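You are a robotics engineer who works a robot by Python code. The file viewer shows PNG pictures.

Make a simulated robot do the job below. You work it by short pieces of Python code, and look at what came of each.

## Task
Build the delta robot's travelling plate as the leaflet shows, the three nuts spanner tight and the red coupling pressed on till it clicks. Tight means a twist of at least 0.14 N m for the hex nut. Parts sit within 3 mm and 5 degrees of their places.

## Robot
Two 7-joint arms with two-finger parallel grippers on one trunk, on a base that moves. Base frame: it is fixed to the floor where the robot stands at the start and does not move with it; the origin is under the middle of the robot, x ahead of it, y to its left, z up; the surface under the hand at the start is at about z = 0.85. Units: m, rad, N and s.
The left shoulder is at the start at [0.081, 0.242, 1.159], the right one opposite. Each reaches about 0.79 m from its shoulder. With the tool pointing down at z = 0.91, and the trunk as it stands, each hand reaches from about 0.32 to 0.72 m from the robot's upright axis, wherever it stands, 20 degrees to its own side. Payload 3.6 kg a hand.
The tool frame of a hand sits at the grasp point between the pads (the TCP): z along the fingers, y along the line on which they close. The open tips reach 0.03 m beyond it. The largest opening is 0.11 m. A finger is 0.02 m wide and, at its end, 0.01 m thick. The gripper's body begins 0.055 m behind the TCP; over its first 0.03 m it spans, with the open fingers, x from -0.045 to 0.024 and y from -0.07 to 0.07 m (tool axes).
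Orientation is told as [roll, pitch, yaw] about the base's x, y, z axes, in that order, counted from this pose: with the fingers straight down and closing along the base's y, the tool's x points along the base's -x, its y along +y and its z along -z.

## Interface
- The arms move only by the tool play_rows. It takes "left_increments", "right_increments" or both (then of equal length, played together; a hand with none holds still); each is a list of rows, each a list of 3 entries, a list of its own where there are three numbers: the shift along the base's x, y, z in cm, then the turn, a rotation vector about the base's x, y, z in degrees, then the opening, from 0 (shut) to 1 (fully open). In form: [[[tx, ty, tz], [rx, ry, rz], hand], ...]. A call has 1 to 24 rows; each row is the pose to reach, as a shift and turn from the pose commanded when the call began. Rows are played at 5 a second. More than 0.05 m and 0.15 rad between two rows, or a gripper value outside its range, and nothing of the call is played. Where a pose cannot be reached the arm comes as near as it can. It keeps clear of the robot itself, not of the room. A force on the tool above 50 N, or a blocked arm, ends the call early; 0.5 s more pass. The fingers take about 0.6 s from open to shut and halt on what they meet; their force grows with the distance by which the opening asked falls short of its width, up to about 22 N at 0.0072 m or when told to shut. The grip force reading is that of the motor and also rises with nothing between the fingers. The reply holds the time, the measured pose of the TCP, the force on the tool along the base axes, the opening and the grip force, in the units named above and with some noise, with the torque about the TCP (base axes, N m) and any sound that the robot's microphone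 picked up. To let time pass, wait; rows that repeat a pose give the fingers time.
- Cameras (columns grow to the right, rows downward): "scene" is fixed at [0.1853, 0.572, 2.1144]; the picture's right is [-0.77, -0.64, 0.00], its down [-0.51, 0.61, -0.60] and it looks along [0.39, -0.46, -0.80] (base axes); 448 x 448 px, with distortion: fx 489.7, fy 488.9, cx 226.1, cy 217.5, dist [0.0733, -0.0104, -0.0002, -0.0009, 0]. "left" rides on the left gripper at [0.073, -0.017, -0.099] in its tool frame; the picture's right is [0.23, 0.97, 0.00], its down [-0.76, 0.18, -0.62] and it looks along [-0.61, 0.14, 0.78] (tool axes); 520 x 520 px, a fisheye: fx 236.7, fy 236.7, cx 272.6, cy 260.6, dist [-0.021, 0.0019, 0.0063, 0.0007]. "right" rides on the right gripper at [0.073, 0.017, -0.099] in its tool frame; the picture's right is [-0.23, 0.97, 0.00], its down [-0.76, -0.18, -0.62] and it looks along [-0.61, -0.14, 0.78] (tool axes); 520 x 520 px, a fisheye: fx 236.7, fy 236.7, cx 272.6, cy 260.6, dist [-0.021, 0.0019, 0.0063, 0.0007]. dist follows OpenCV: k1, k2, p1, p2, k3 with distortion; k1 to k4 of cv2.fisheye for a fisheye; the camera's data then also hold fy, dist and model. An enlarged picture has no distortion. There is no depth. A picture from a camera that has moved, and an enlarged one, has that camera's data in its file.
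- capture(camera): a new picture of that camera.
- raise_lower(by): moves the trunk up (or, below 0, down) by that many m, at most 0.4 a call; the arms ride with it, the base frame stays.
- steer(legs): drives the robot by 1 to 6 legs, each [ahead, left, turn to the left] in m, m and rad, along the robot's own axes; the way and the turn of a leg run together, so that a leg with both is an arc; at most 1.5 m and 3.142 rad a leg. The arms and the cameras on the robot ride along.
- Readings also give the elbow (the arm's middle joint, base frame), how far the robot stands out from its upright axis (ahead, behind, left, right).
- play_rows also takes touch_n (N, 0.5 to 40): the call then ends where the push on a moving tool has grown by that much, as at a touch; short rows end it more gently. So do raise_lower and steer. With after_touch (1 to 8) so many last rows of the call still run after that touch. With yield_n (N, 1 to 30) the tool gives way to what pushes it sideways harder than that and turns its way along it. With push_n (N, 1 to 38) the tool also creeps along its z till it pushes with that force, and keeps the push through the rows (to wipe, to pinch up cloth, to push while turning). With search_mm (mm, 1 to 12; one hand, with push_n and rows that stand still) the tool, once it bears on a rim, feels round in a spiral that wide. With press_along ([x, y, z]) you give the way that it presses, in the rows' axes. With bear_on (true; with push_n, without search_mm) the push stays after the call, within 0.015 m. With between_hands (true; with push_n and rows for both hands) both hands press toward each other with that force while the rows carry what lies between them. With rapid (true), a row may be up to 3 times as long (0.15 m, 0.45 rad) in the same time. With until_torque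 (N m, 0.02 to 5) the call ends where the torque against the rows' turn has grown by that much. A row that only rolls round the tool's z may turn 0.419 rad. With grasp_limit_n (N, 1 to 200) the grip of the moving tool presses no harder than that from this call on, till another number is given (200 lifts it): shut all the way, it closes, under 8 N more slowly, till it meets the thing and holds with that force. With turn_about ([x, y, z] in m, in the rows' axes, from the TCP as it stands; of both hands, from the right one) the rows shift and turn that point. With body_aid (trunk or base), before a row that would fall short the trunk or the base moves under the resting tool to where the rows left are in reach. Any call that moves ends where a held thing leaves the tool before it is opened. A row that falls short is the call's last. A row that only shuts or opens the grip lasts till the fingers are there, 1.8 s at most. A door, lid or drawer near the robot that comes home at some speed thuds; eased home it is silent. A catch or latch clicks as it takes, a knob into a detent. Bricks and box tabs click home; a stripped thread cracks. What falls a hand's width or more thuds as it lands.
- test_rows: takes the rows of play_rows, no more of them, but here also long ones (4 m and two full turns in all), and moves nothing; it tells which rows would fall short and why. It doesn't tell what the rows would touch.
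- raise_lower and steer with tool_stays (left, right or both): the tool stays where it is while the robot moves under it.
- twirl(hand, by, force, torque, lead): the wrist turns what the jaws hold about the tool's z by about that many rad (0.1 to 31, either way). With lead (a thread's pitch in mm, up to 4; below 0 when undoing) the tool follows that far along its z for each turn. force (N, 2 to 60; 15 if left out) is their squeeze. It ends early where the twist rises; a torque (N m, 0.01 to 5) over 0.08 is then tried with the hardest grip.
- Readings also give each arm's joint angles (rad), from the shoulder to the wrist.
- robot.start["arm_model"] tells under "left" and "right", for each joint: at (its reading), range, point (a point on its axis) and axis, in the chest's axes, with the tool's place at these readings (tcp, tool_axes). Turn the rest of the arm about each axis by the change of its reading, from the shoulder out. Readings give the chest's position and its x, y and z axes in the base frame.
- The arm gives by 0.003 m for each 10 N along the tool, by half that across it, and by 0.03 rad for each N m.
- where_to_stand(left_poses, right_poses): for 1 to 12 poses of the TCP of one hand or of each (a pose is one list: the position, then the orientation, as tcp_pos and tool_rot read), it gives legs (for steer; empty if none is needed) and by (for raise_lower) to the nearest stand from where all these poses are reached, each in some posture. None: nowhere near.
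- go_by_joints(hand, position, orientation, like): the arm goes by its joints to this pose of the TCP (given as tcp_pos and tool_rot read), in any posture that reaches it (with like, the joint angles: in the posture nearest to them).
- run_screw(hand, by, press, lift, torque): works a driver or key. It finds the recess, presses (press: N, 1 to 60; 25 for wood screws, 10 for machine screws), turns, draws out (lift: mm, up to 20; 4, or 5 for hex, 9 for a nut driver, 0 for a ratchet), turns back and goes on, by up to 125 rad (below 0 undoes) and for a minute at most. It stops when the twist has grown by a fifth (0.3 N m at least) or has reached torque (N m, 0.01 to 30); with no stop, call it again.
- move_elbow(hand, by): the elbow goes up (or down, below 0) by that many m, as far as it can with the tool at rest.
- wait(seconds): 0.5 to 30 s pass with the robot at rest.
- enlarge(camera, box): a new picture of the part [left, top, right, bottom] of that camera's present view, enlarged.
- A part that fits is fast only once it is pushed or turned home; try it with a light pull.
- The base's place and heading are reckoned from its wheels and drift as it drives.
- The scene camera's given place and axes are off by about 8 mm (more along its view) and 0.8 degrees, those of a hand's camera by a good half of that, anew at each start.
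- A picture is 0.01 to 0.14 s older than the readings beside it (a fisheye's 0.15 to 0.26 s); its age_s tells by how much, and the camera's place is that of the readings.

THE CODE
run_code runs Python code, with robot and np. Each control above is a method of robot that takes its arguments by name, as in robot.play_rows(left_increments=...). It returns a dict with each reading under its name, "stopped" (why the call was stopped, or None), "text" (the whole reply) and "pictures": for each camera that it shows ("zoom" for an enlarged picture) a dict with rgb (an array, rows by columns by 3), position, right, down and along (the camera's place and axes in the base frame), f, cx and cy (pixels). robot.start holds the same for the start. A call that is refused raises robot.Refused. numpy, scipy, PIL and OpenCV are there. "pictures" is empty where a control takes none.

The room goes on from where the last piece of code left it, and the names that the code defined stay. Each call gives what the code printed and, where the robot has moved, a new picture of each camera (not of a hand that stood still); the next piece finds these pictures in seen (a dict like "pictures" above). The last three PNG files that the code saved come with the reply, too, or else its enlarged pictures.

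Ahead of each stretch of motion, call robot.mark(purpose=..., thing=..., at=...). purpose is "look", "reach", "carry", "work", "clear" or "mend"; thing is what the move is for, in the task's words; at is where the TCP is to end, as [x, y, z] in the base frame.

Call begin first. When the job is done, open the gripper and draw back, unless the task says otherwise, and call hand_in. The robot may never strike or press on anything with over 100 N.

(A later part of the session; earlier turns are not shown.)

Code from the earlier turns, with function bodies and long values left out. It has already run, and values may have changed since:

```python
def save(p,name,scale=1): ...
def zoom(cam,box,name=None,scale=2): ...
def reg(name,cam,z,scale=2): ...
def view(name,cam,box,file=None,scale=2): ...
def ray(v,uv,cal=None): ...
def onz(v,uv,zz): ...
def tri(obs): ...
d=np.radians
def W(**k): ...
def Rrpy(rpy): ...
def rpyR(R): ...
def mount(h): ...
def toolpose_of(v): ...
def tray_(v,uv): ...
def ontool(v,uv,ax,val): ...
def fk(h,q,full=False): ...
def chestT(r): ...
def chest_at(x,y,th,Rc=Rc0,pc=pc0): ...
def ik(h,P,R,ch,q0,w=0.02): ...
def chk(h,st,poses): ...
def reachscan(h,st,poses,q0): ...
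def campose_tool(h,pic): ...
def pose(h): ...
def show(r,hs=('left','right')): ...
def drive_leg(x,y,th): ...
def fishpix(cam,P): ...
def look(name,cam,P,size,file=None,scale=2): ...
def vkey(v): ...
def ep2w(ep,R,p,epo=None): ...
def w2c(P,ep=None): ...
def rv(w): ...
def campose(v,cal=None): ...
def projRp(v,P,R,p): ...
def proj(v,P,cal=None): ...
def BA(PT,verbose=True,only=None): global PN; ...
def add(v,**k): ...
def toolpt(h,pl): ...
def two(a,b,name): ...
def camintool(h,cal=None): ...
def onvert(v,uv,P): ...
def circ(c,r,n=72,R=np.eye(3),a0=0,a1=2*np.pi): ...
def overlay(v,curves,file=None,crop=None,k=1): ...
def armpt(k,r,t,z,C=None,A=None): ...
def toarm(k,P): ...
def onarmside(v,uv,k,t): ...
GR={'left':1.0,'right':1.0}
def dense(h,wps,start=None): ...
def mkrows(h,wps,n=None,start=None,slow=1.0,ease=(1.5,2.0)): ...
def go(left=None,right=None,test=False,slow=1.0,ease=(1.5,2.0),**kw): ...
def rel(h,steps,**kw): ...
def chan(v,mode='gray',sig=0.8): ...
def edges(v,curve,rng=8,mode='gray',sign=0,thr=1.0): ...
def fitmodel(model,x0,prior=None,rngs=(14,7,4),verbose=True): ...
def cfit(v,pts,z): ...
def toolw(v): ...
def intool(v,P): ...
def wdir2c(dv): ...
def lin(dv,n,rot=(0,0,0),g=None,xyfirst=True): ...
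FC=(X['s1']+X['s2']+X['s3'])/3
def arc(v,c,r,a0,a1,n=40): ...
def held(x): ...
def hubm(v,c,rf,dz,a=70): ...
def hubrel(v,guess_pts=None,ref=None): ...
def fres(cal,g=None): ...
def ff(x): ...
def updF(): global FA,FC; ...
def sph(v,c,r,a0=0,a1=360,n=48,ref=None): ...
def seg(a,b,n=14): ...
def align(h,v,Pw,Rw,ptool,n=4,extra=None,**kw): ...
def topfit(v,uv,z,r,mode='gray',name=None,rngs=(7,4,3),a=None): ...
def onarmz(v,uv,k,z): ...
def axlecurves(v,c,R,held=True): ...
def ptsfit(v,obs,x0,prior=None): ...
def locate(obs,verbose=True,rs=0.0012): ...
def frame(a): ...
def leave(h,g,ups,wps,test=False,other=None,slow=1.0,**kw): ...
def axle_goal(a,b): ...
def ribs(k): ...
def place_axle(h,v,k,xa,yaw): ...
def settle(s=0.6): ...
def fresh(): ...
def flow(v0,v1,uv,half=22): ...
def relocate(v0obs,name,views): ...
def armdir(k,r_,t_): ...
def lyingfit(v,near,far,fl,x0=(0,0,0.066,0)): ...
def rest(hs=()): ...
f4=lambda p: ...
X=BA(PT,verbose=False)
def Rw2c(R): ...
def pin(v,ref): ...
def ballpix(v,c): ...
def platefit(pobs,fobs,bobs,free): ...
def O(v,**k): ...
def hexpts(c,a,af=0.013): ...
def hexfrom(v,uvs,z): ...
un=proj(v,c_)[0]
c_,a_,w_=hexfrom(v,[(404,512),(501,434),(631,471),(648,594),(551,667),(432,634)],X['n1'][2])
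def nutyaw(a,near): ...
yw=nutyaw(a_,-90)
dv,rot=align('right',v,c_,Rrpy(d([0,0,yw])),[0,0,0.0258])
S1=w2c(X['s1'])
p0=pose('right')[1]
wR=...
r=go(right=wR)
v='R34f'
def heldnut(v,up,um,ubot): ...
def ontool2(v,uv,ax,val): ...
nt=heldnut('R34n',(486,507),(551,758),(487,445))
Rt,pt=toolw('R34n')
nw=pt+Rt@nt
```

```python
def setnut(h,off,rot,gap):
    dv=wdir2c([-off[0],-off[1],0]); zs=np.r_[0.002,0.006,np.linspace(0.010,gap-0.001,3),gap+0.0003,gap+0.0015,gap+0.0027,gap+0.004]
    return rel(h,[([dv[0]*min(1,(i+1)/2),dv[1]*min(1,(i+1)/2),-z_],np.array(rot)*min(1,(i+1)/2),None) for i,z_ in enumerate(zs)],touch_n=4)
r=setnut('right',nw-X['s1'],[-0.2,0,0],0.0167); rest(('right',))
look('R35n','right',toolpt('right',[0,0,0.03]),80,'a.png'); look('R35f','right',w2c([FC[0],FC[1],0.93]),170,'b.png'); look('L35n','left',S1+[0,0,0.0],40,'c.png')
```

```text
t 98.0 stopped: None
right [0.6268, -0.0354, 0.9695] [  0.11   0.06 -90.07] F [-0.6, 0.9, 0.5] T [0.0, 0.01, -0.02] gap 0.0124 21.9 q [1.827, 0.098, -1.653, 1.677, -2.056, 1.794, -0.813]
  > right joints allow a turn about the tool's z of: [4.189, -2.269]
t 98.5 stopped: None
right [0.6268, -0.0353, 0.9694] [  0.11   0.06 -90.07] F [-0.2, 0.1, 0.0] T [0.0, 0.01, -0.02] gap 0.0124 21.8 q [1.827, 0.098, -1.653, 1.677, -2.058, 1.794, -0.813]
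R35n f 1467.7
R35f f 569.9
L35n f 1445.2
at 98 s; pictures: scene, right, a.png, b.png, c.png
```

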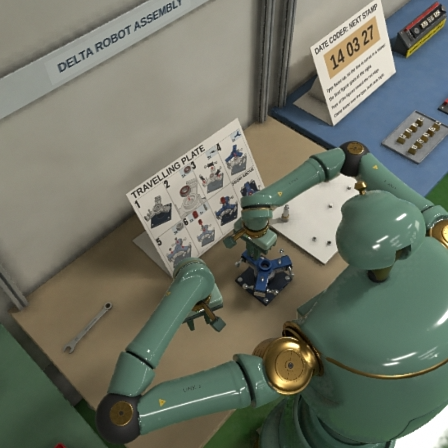

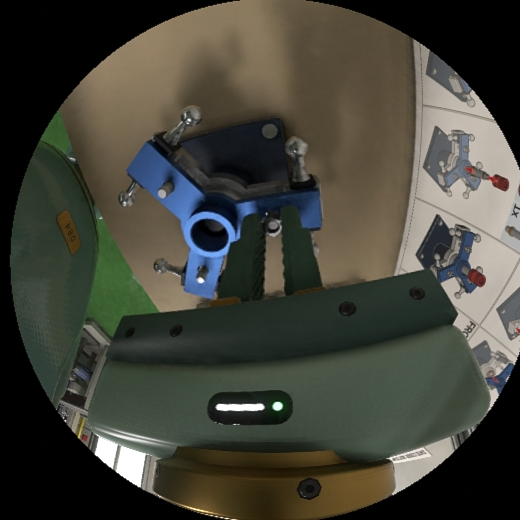

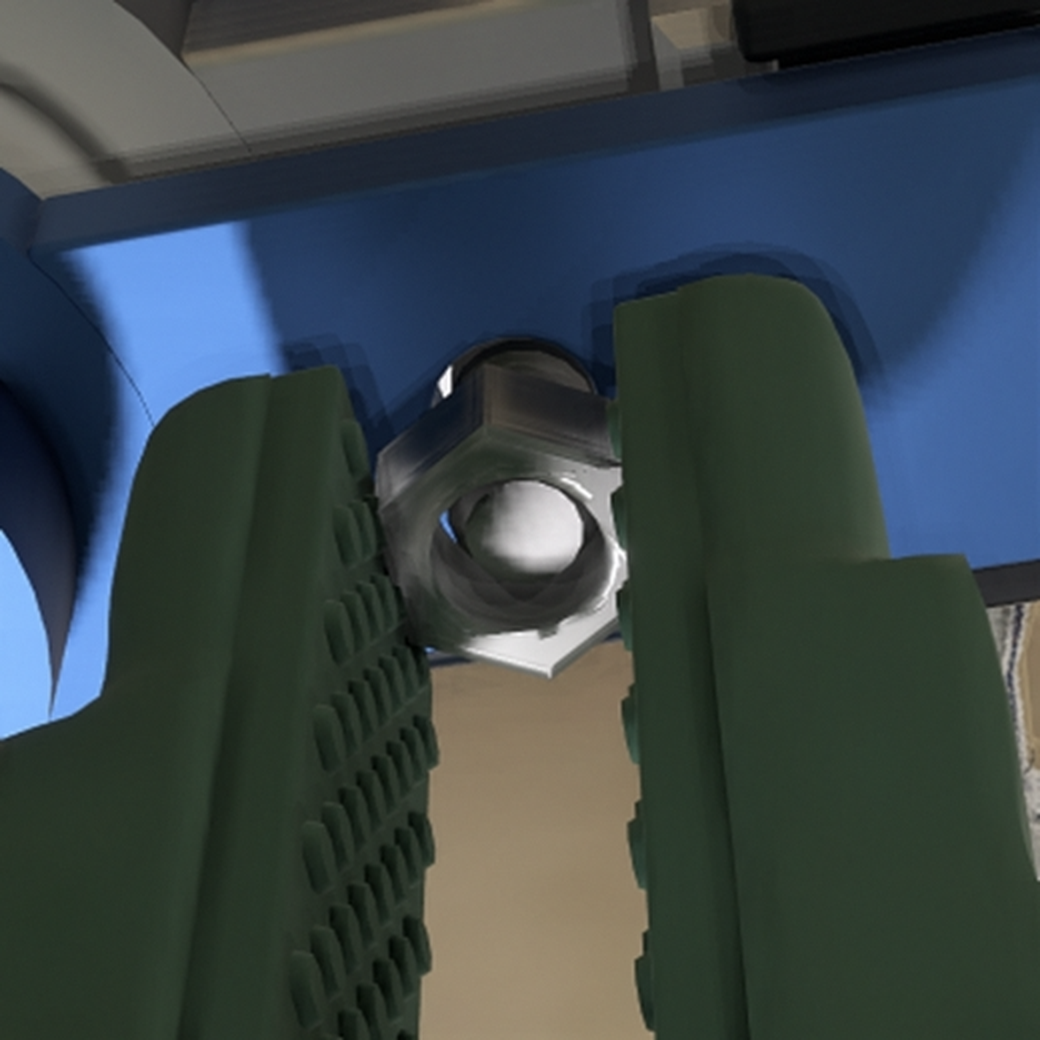

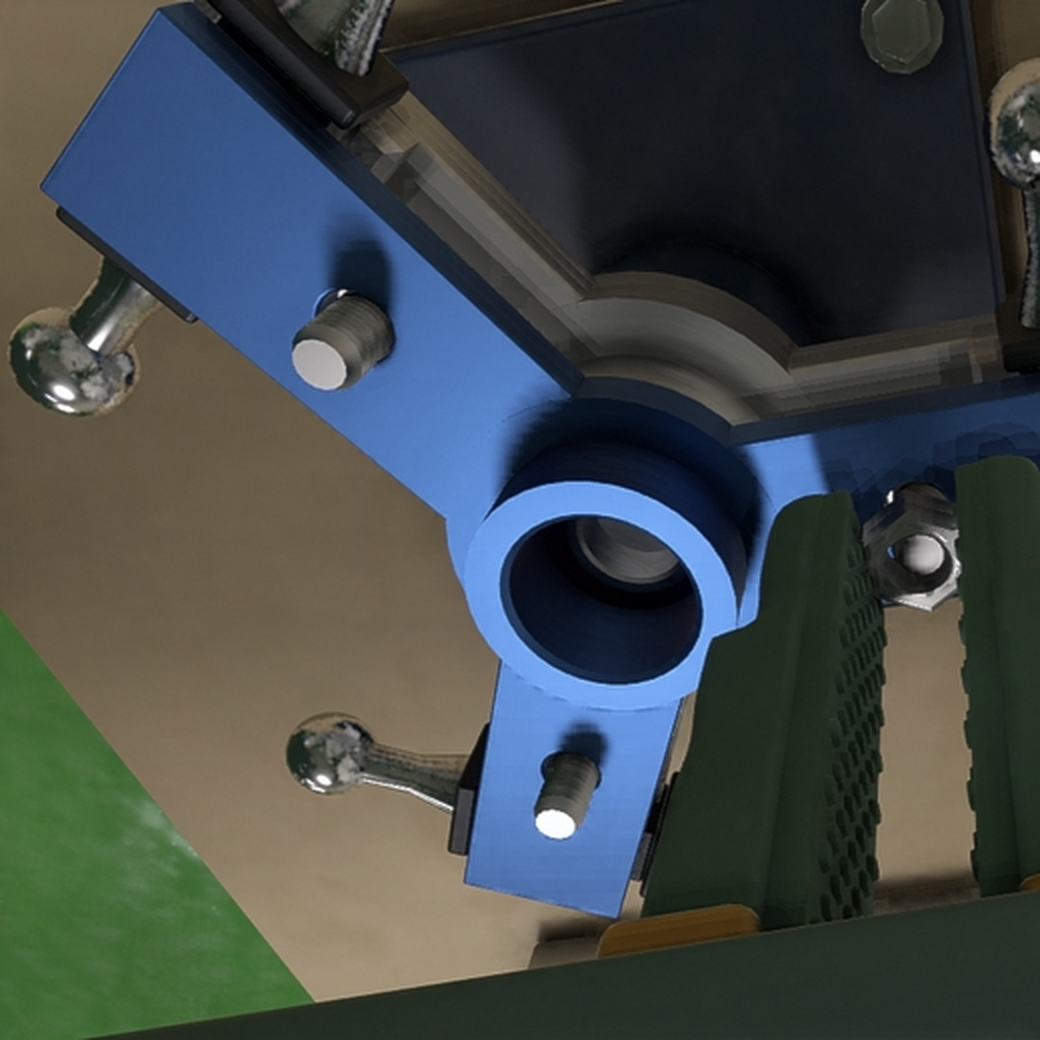

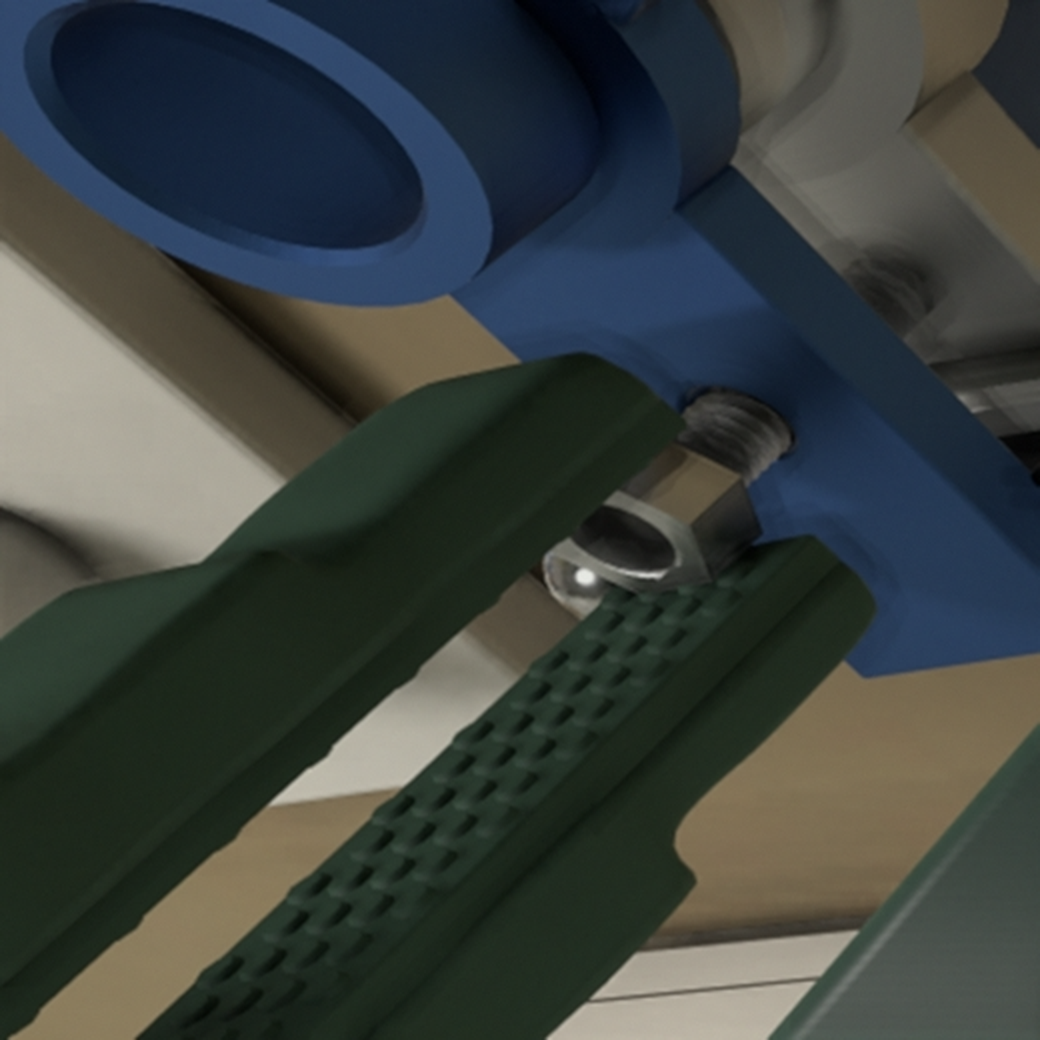

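```python
r=rel('right',[([0,0,-z_],(0,0,0),None) for z_ in (0.001,0.002,0.003,0.004,0.005,0.006)],touch_n=3); rest(('right',))
look('R36n','right',toolpt('right',[0,0,0.03]),80,'a.png'); look('L36n','left',S1+[0,0,0.0],40,'c.png')
```

```text
t 100.0 stopped: stopped in row 5 (right hand): the force on the tool changed by as much as was asked; the commanded pose now lies on the row's line, as far along as the tool got
right [0.6279, -0.0355, 0.9664] [  0.11  -0.06 -90.07] F [0.5, -2.3, 1.2] T [-0.03, 0.01, 0.0] gap 0.0124 22.3 q [1.822, 0.094, -1.66, 1.676, -2.061, 1.789, -0.812]
  > right joints allow a turn about the tool's z of: [4.189, -2.269]
  > stopped in row 5 (right hand): the force on the tool changed by as much as was asked; the commanded pose now lies on the row's line, as far along as the tool got
t 100.5 stopped: None
right [0.6279, -0.0355, 0.9664] [  0.11  -0.06 -90.07] F [0.2, -3.0, 1.0] T [-0.04, 0.0, 0.0] gap 0.0124 22.0 q [1.822, 0.094, -1.66, 1.676, -2.061, 1.789, -0.81]
R36n f 1467.7
L36n f 1445.2
at 101 s; pictures: scene, right, a.png, c.png
```

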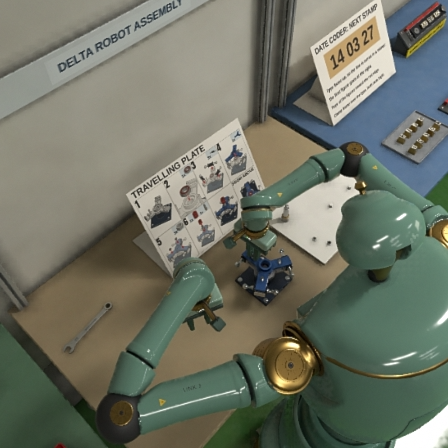

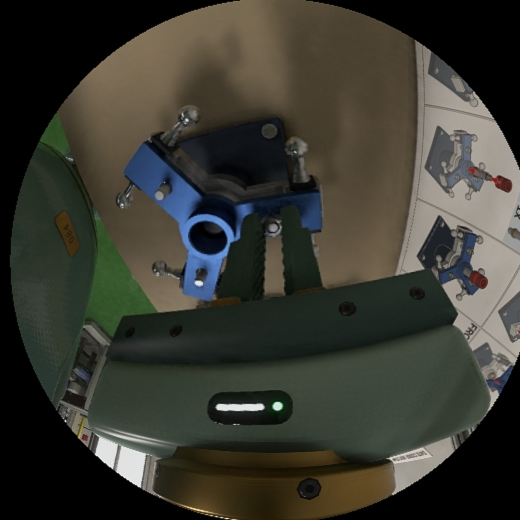

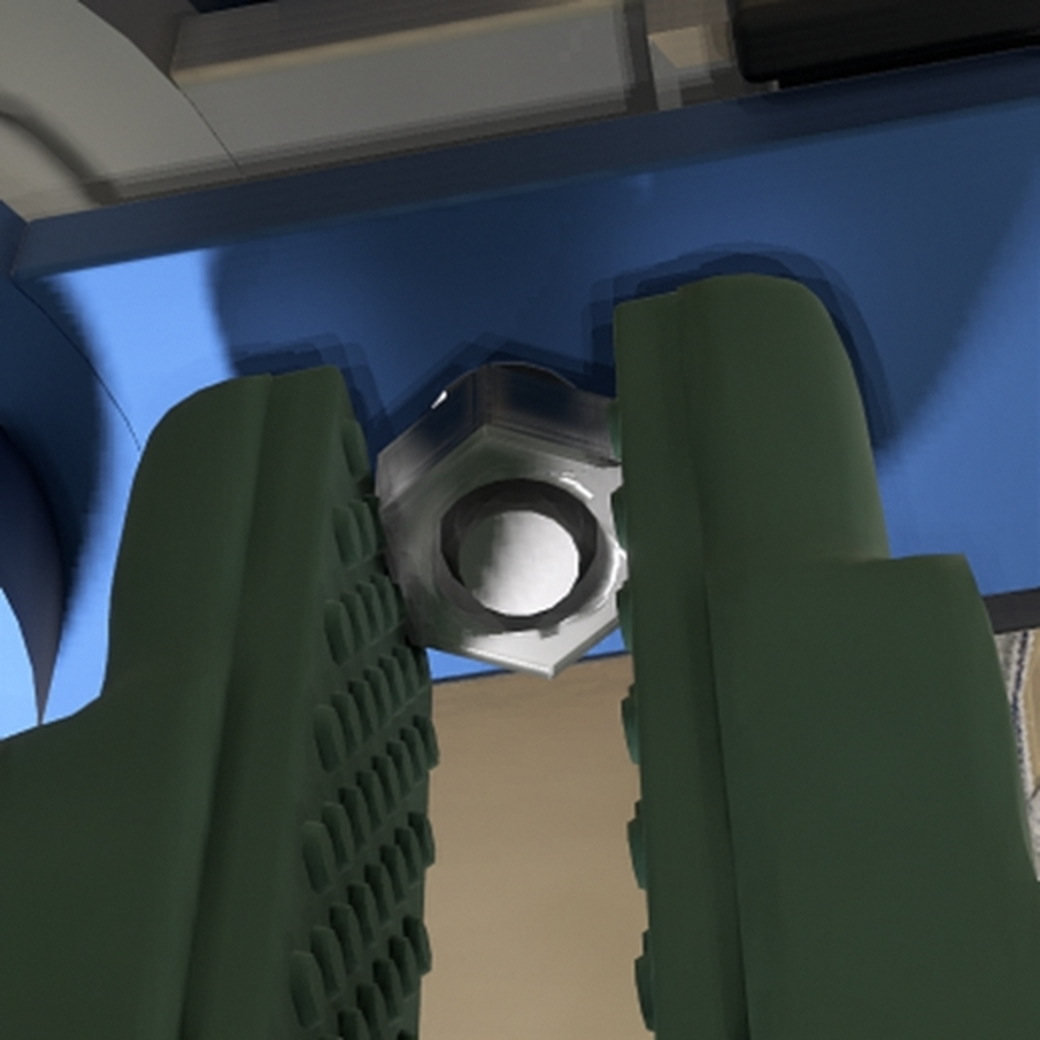

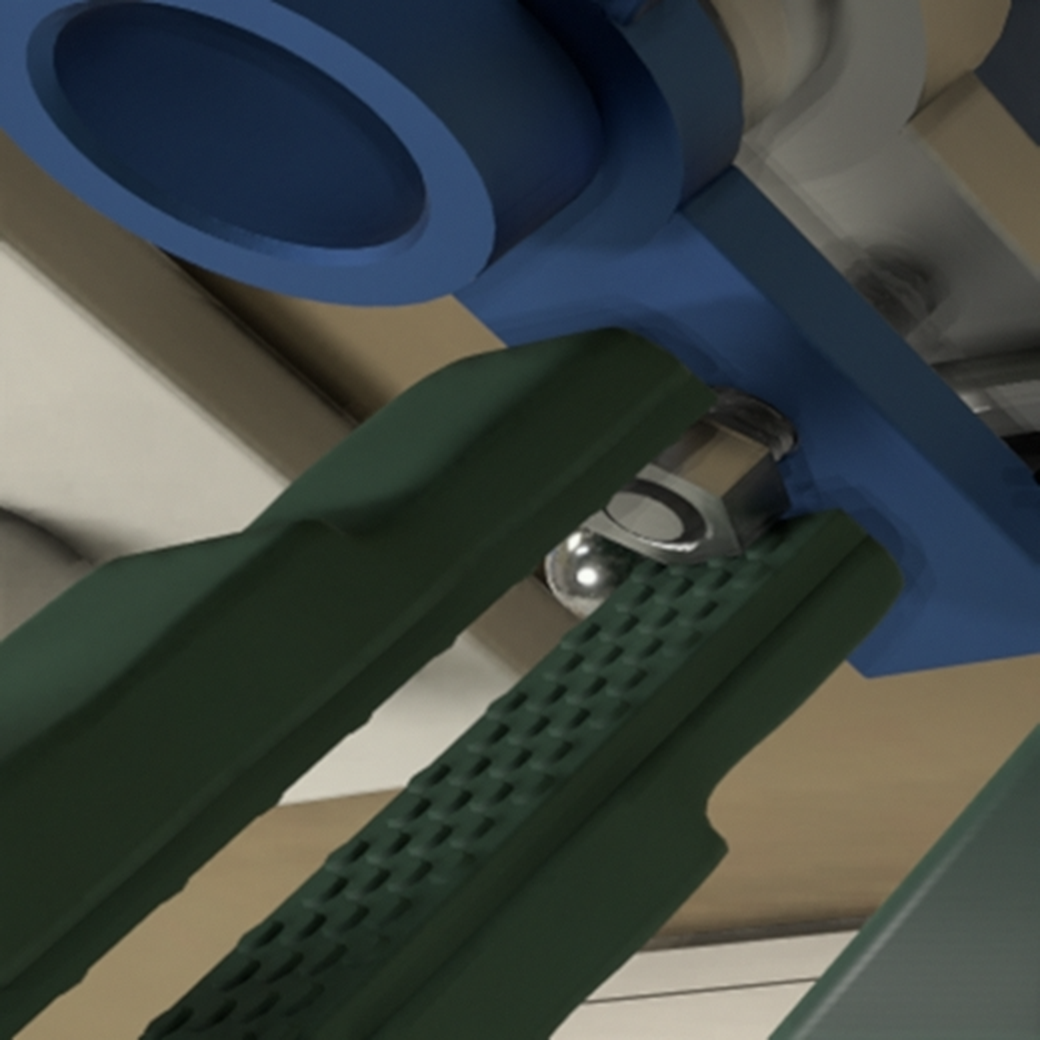

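```python
robot.mark(purpose='work',thing='hex nut',at=[S1[0],S1[1],0.961])
r=rel('right',[([0,-0.0004,0],(0,0,0),None)]*4,push_n=3)
look('L37n','left',S1+[0,0,0.0],40,'c.png'); flow('L36n','L37n',(720,480))
```

```text
t 101.5 stopped: None
right [0.6279, -0.0355, 0.9664] [  0.17  -0.06 -90.07] F [0.6, -2.1, 4.2] T [-0.02, -0.02, -0.01] gap 0.0124 21.9 q [1.82, 0.096, -1.66, 1.677, -2.061, 1.787, -0.81]
  > right joints allow a turn about the tool's z of: [4.189, -2.269]
L37n f 1445.2
moved [-1.4 -0.2]
at 102 s; pictures: scene, c.png
```

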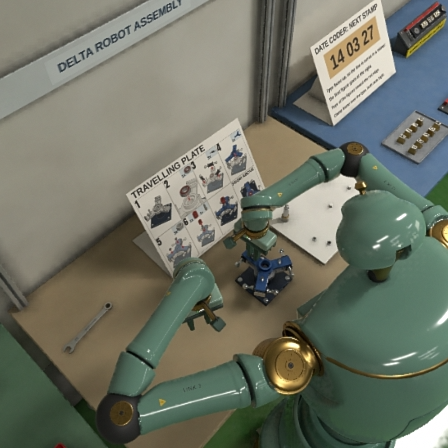

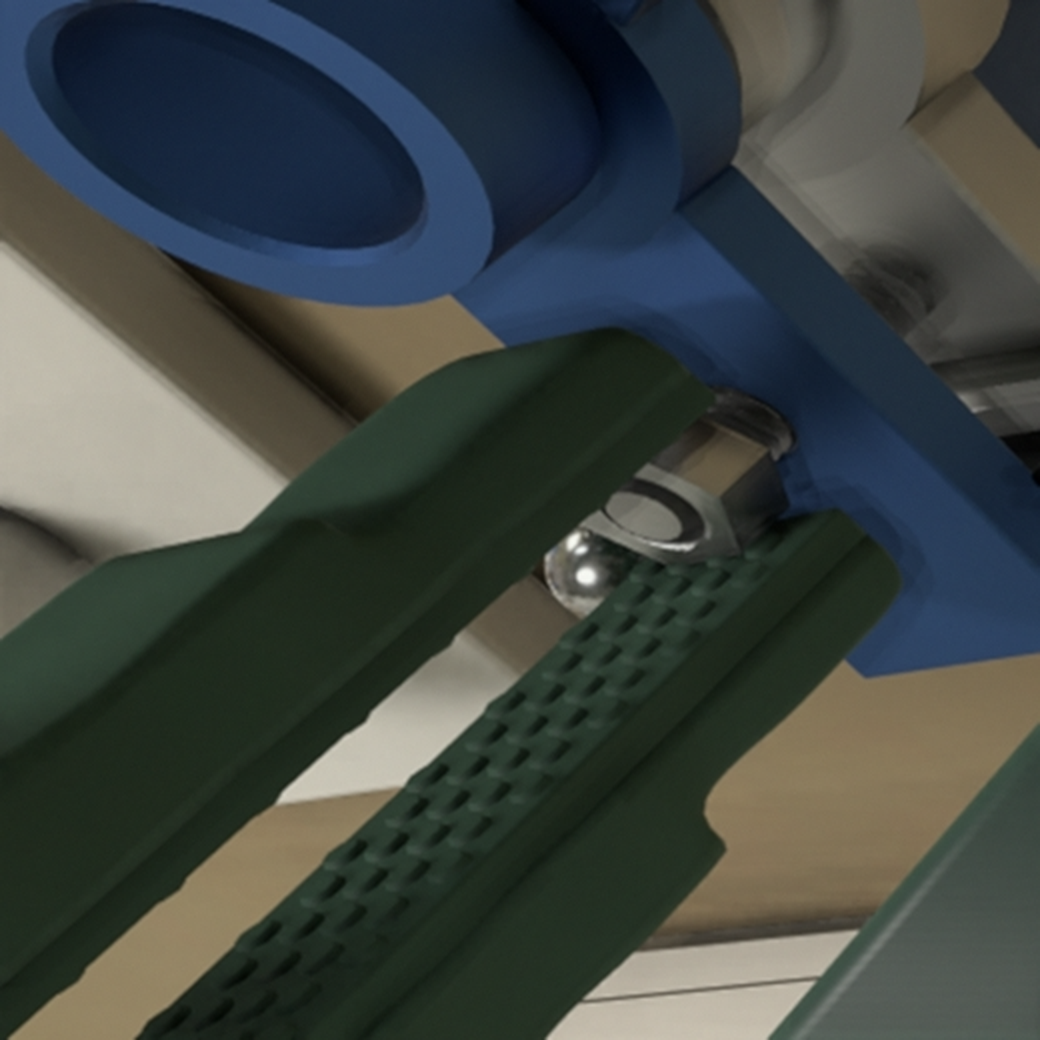

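```python
r=rel('right',[([0,-0.0002,0.0009],(0,0,0),None)])
r=robot.twirl(hand='right',by=31,lead=1.25,torque=0.2); show(r,('right',)); GR['right']=r['right_finger_gap']/0.11
rest(('right',))
look('R38n','right',toolpt('right',[0,0,0.03]),90,'a.png'); look('L38n','left',S1+[0,0,-0.005],40,'c.png')
```

```text
t 101.9 stopped: None
right [0.6279, -0.0356, 0.9664] [  0.17  -0.06 -89.95] F [0.4, 0.9, 1.5] T [0.02, -0.03, -0.02] gap 0.0124 22.0 q [1.822, 0.099, -1.658, 1.681, -2.061, 1.787, -0.81]
  > right joints allow a turn about the tool's z of: [4.189, -2.269]
t 166.9 stopped: None
right [0.6265, -0.0371, 0.9619] [-0.74 -0.06 48.99] F [-0.6, 0.4, 1.0] T [0.01, 0.03, -0.02] gap 0.0216 0.0 q [1.731, 0.103, -1.578, 1.688, -2.208, 1.906, 3.0]
  > fingers rolled: 22.689
  > strokes: 8
t 167.4 stopped: None
right [0.6265, -0.0371, 0.9619] [-0.74 -0.06 48.99] F [-0.1, 0.2, -0.3] T [-0.02, 0.01, 0.02] gap 0.0216 0.1 q [1.731, 0.103, -1.578, 1.688, -2.208, 1.906, 3.0]
R38n f 1294.1
L38n f 1477.0
at 167 s; pictures: scene, right, a.png, c.png
```

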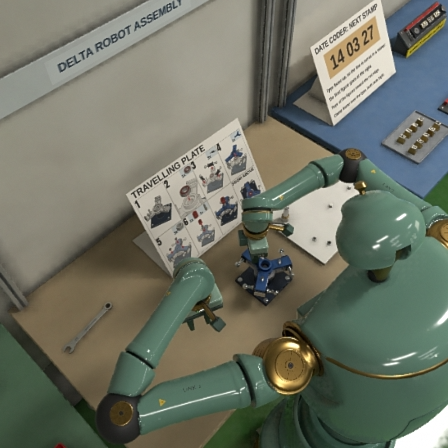

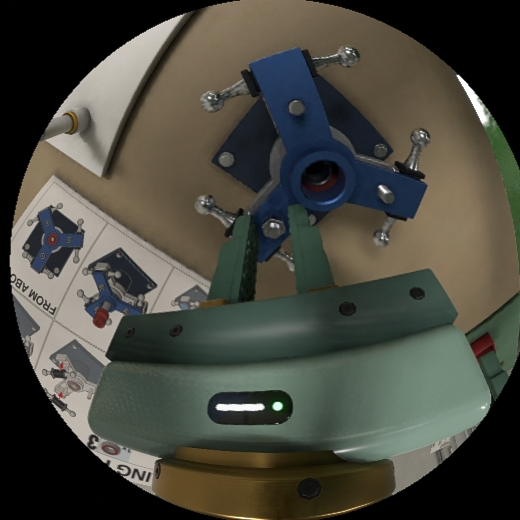

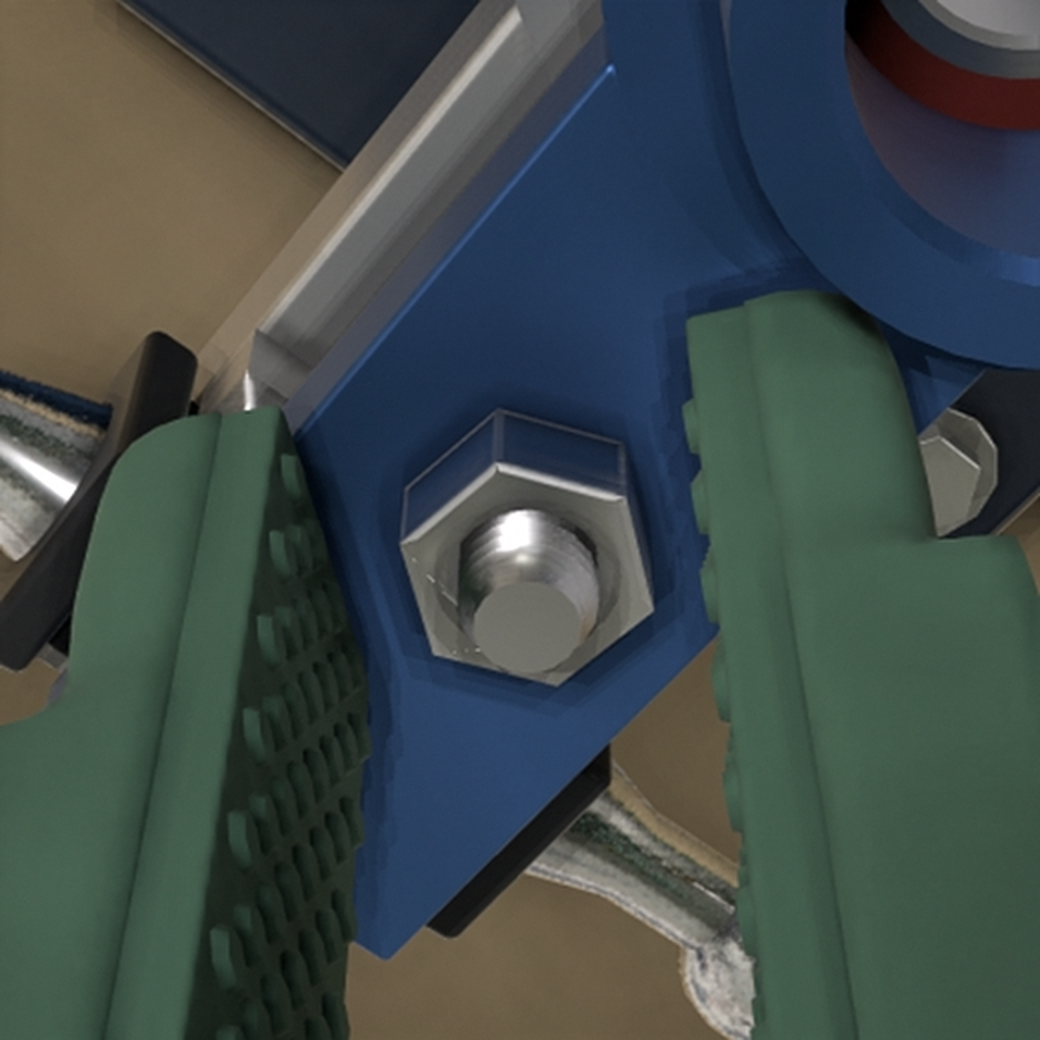

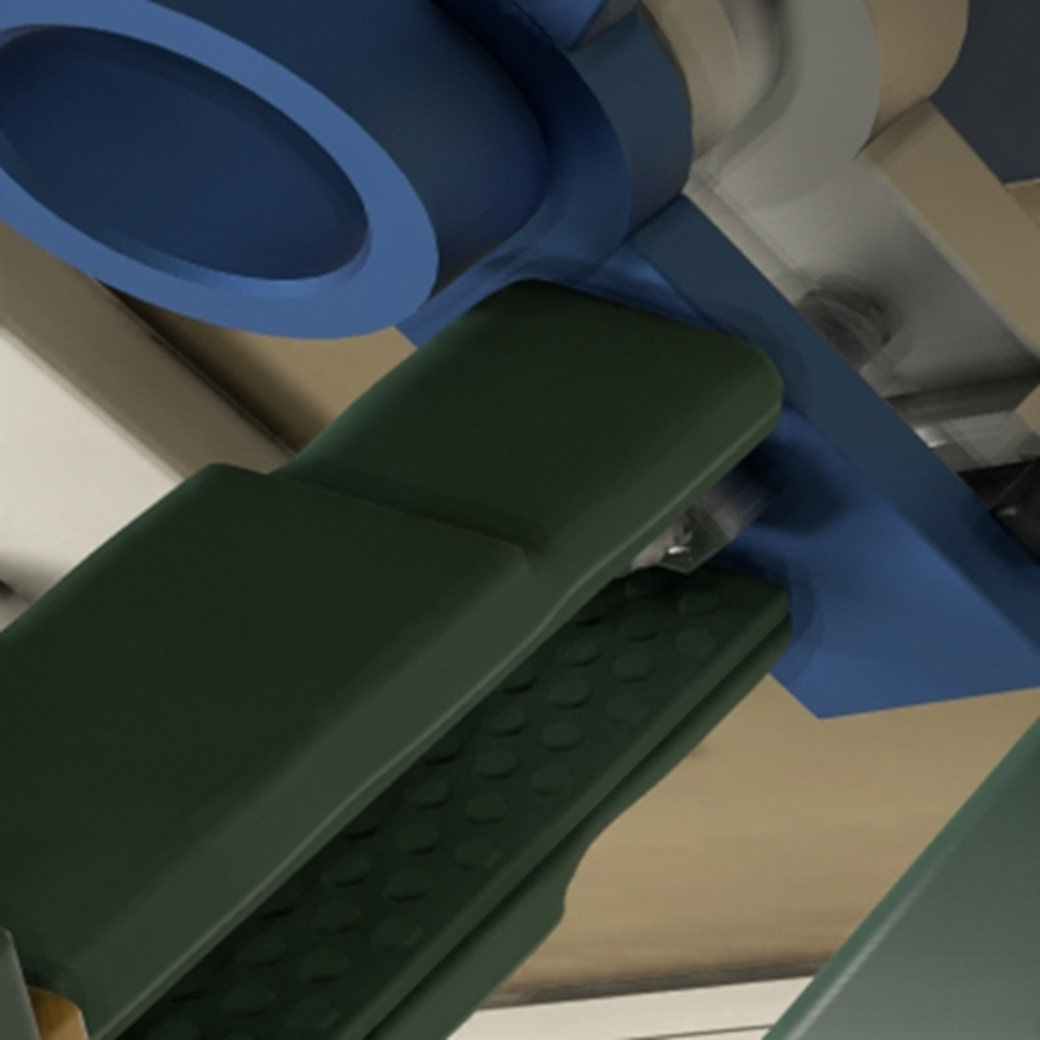

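```python
print(X['s1'], w2c(X['s1']), GR)
P=w2c(np.r_[X['s1'][:2],0.933])
look('L40n','left',P,60,'a.png')
look('R40n','right',P,90,'b.png')
look('S40n','scene',P,50,'c.png')
```

```text
[ 0.6211 -0.0403  0.9416] [ 0.627  -0.0349  0.9416] {'left': 0.2800000000000001, 'right': 0.19636363636363638}
L40n f 976.9
R40n f 1297.7
S40n f 4385.4
at 167 s; pictures: a.png, b.png, c.png
```

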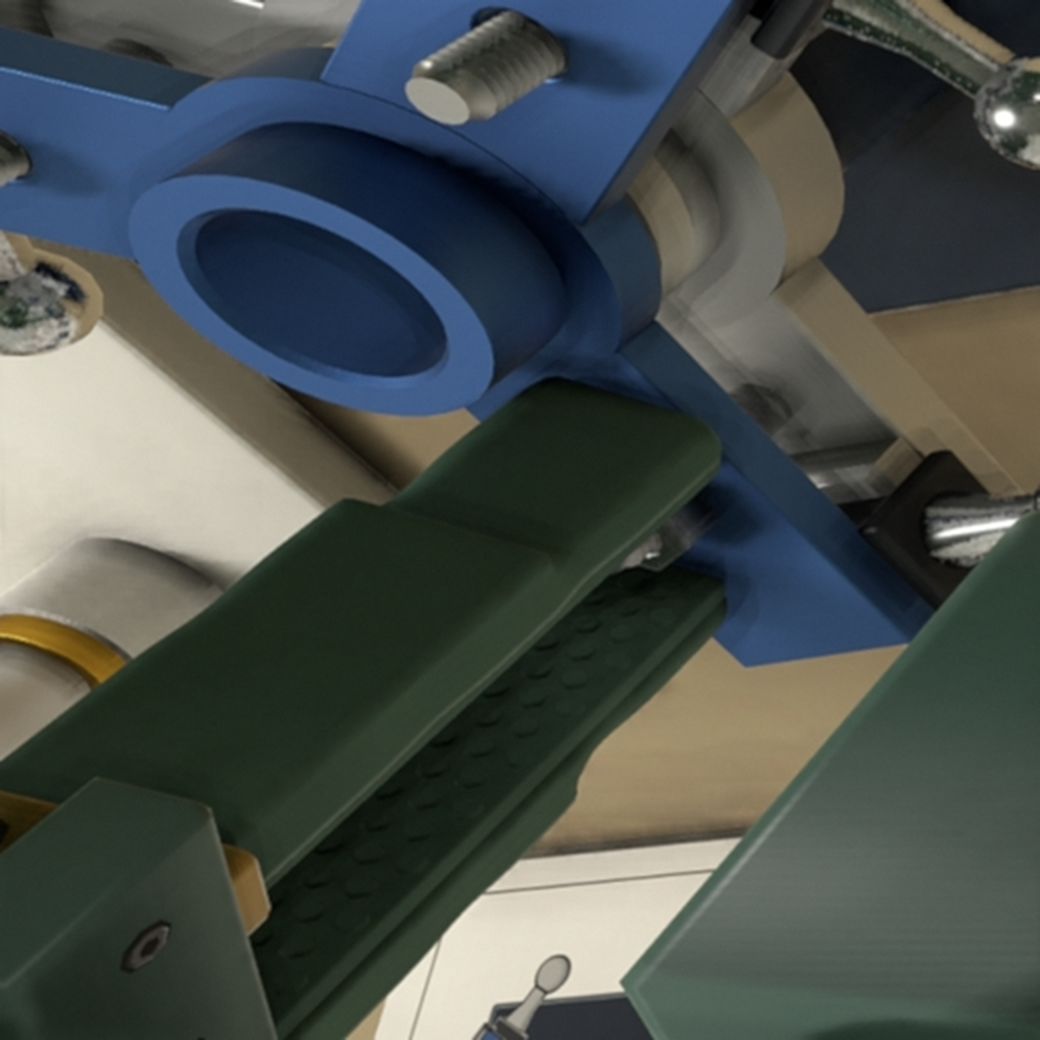

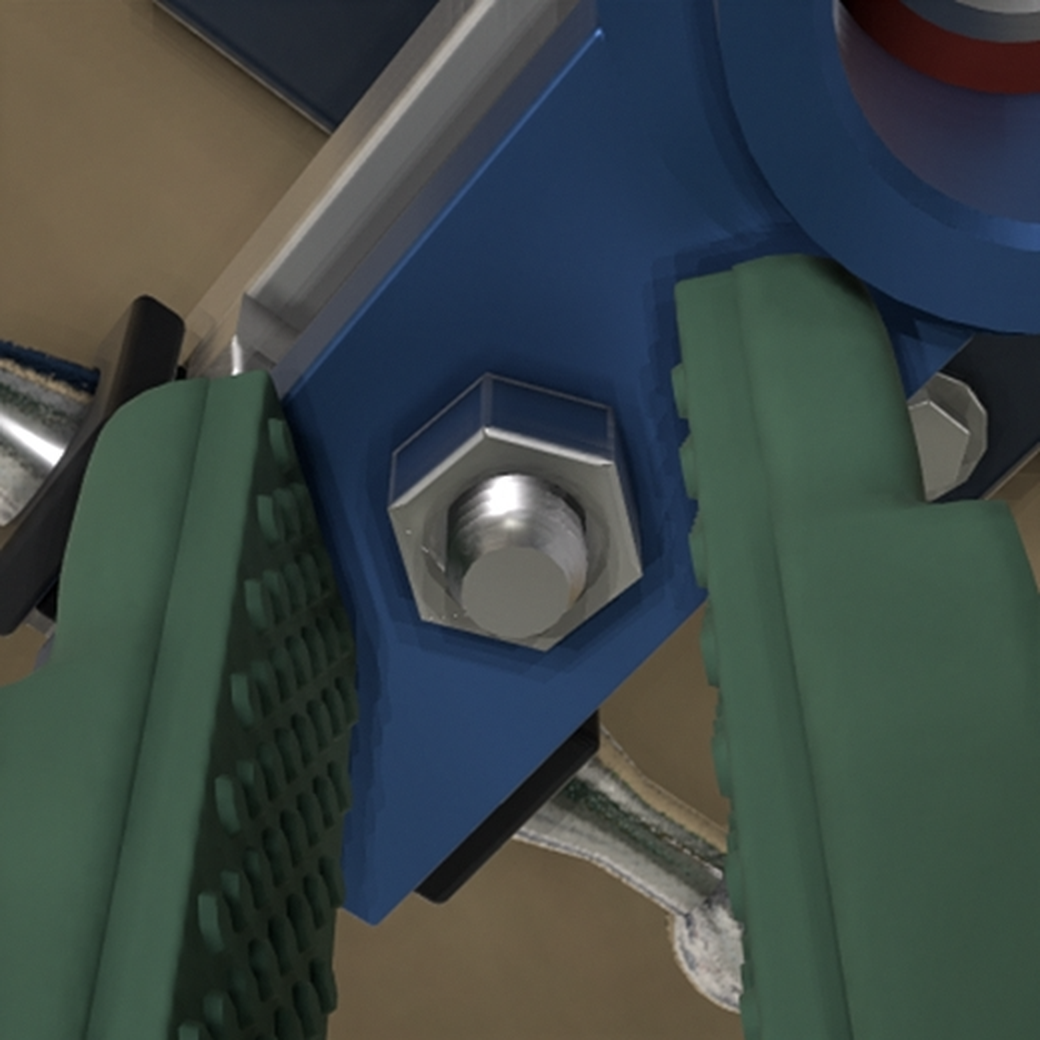

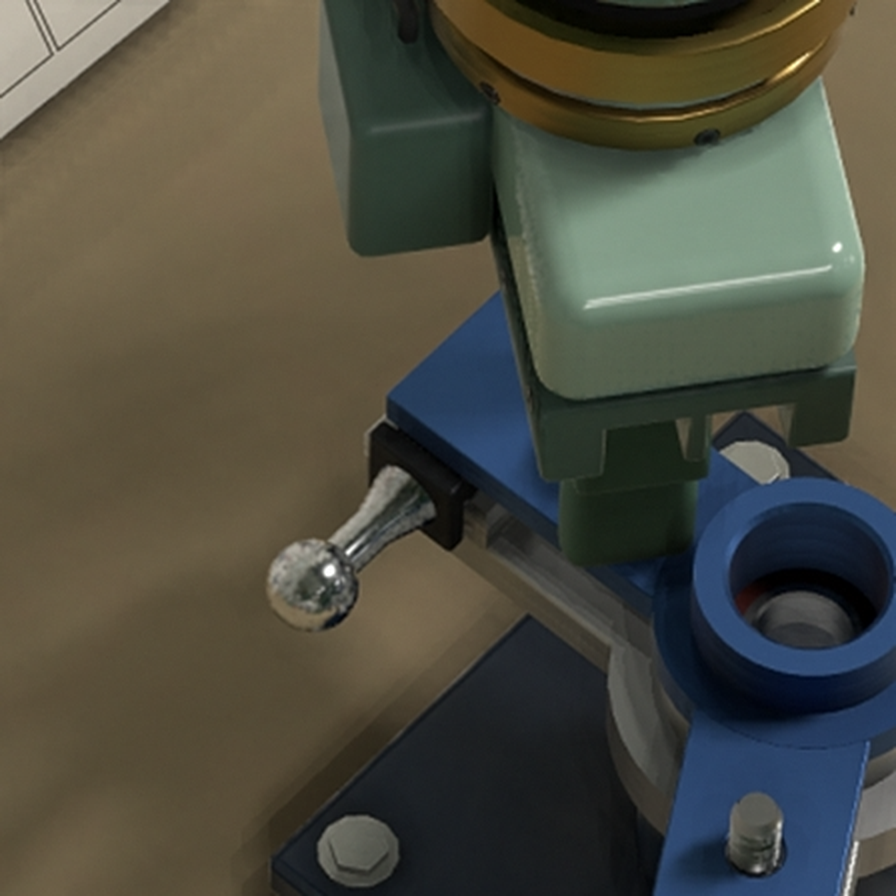

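```python
robot.mark(purpose='work',thing='hex nut 1',at=[0.6265,-0.0371,0.961])
r=robot.twirl(hand='right',by=7,lead=1.25,torque=0.2); show(r,('right',)); print(r['text'][-400:])
print([k for k in r.keys()])
```

```text
t 207.3 stopped: the twist at the wrist rose to the torque asked for
right [0.6277, -0.0363, 0.9618] [   0.86    0.23 -152.58] F [-0.4, 0.2, 0.2] T [-0.03, 0.0, -0.04] gap 0.0213 0.1 q [1.976, 0.061, -1.838, 1.681, -1.831, 1.557, 0.368]
  > fingers rolled: 6.65
  > strokes: 5
  > stopped: the twist at the wrist rose to the torque asked for
right_elbow: [0.5226, -0.2943, 1.2236]
trunk travel left (down, up): [-0.275, 0.488]
robot x, y, heading: [0.2072, 0.0266, -0.254]
stands out: [0.513, 0.313, 0.605, 0.304]
chest position: [0.2667, 0.0129, 1.1618]
chest axes: [[0.9527, -0.2507, -0.1715], [0.2545, 0.9671, -0.0002], [0.1659, -0.0435, 0.9852]]
fingers rolled: 6.65
strokes: 5
stopped: the twist at the wrist rose to the torque asked for
['stopped', 'text', 'time_s', 'left_tcp_pos', 'left_tool_rot', 'left_contact_force', 'left_mean force', 'left_ft_torque', 'left_finger_gap', 'left_finger_force', 'left_joint angles', 'left_elbow', 'right_tcp_pos', 'right_tool_rot', 'right_contact_force', 'right_mean force', 'right_ft_torque', 'right_finger_gap', 'right_finger_force', 'right_joint angles', 'right_elbow', 'trunk travel left (down, up)', 'robot x, y, heading', 'stands out', 'chest position', 'chest axes', 'fingers rolled', 'strokes', 'pictures']
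at 207 s; pictures: scene, right
```

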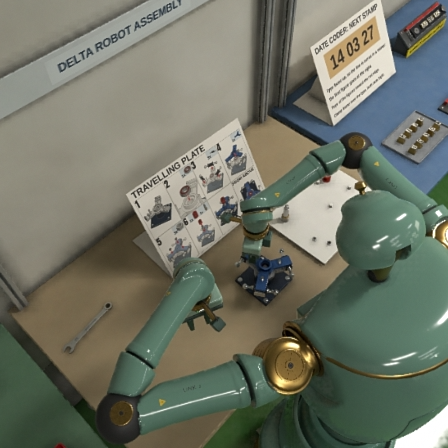

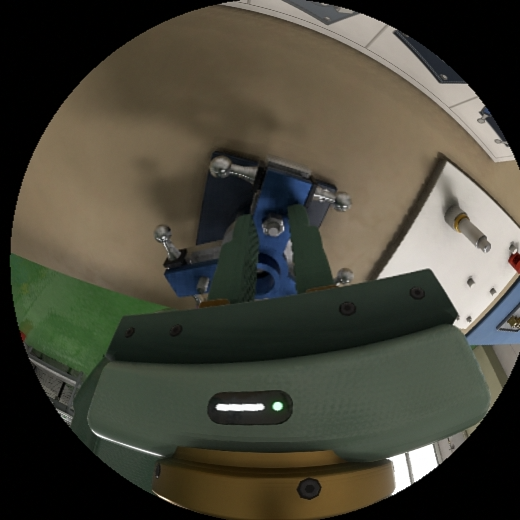

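```python
P=w2c(np.r_[X['s1'][:2],0.933])
look('L41n','left',P,40,'a.png')
look('R41n','right',P,90,'b.png')
print({k:np.round(v,4) for k,v in X.items() if k[0] in 'ns' or k.startswith('co')})
```

```text
L41n f 1495.7
R41n f 1295.9
{'n1': array([ 0.5794, -0.2236,  0.8665]), 'n2': array([ 0.5408, -0.2459,  0.8665]), 'n3': array([ 0.498 , -0.2616,  0.8664]), 'shaft': array([ 0.6557, -0.2531,  0.93  ]), 'coup': array([ 0.6456, -0.4768,  0.8899]), 's3': array([0.5588, 0.0005, 0.9414]), 's1': array([ 0.6211, -0.0403,  0.9416]), 's2': array([ 0.5545, -0.0737,  0.9415])}
at 207 s; pictures: a.png, b.png
```

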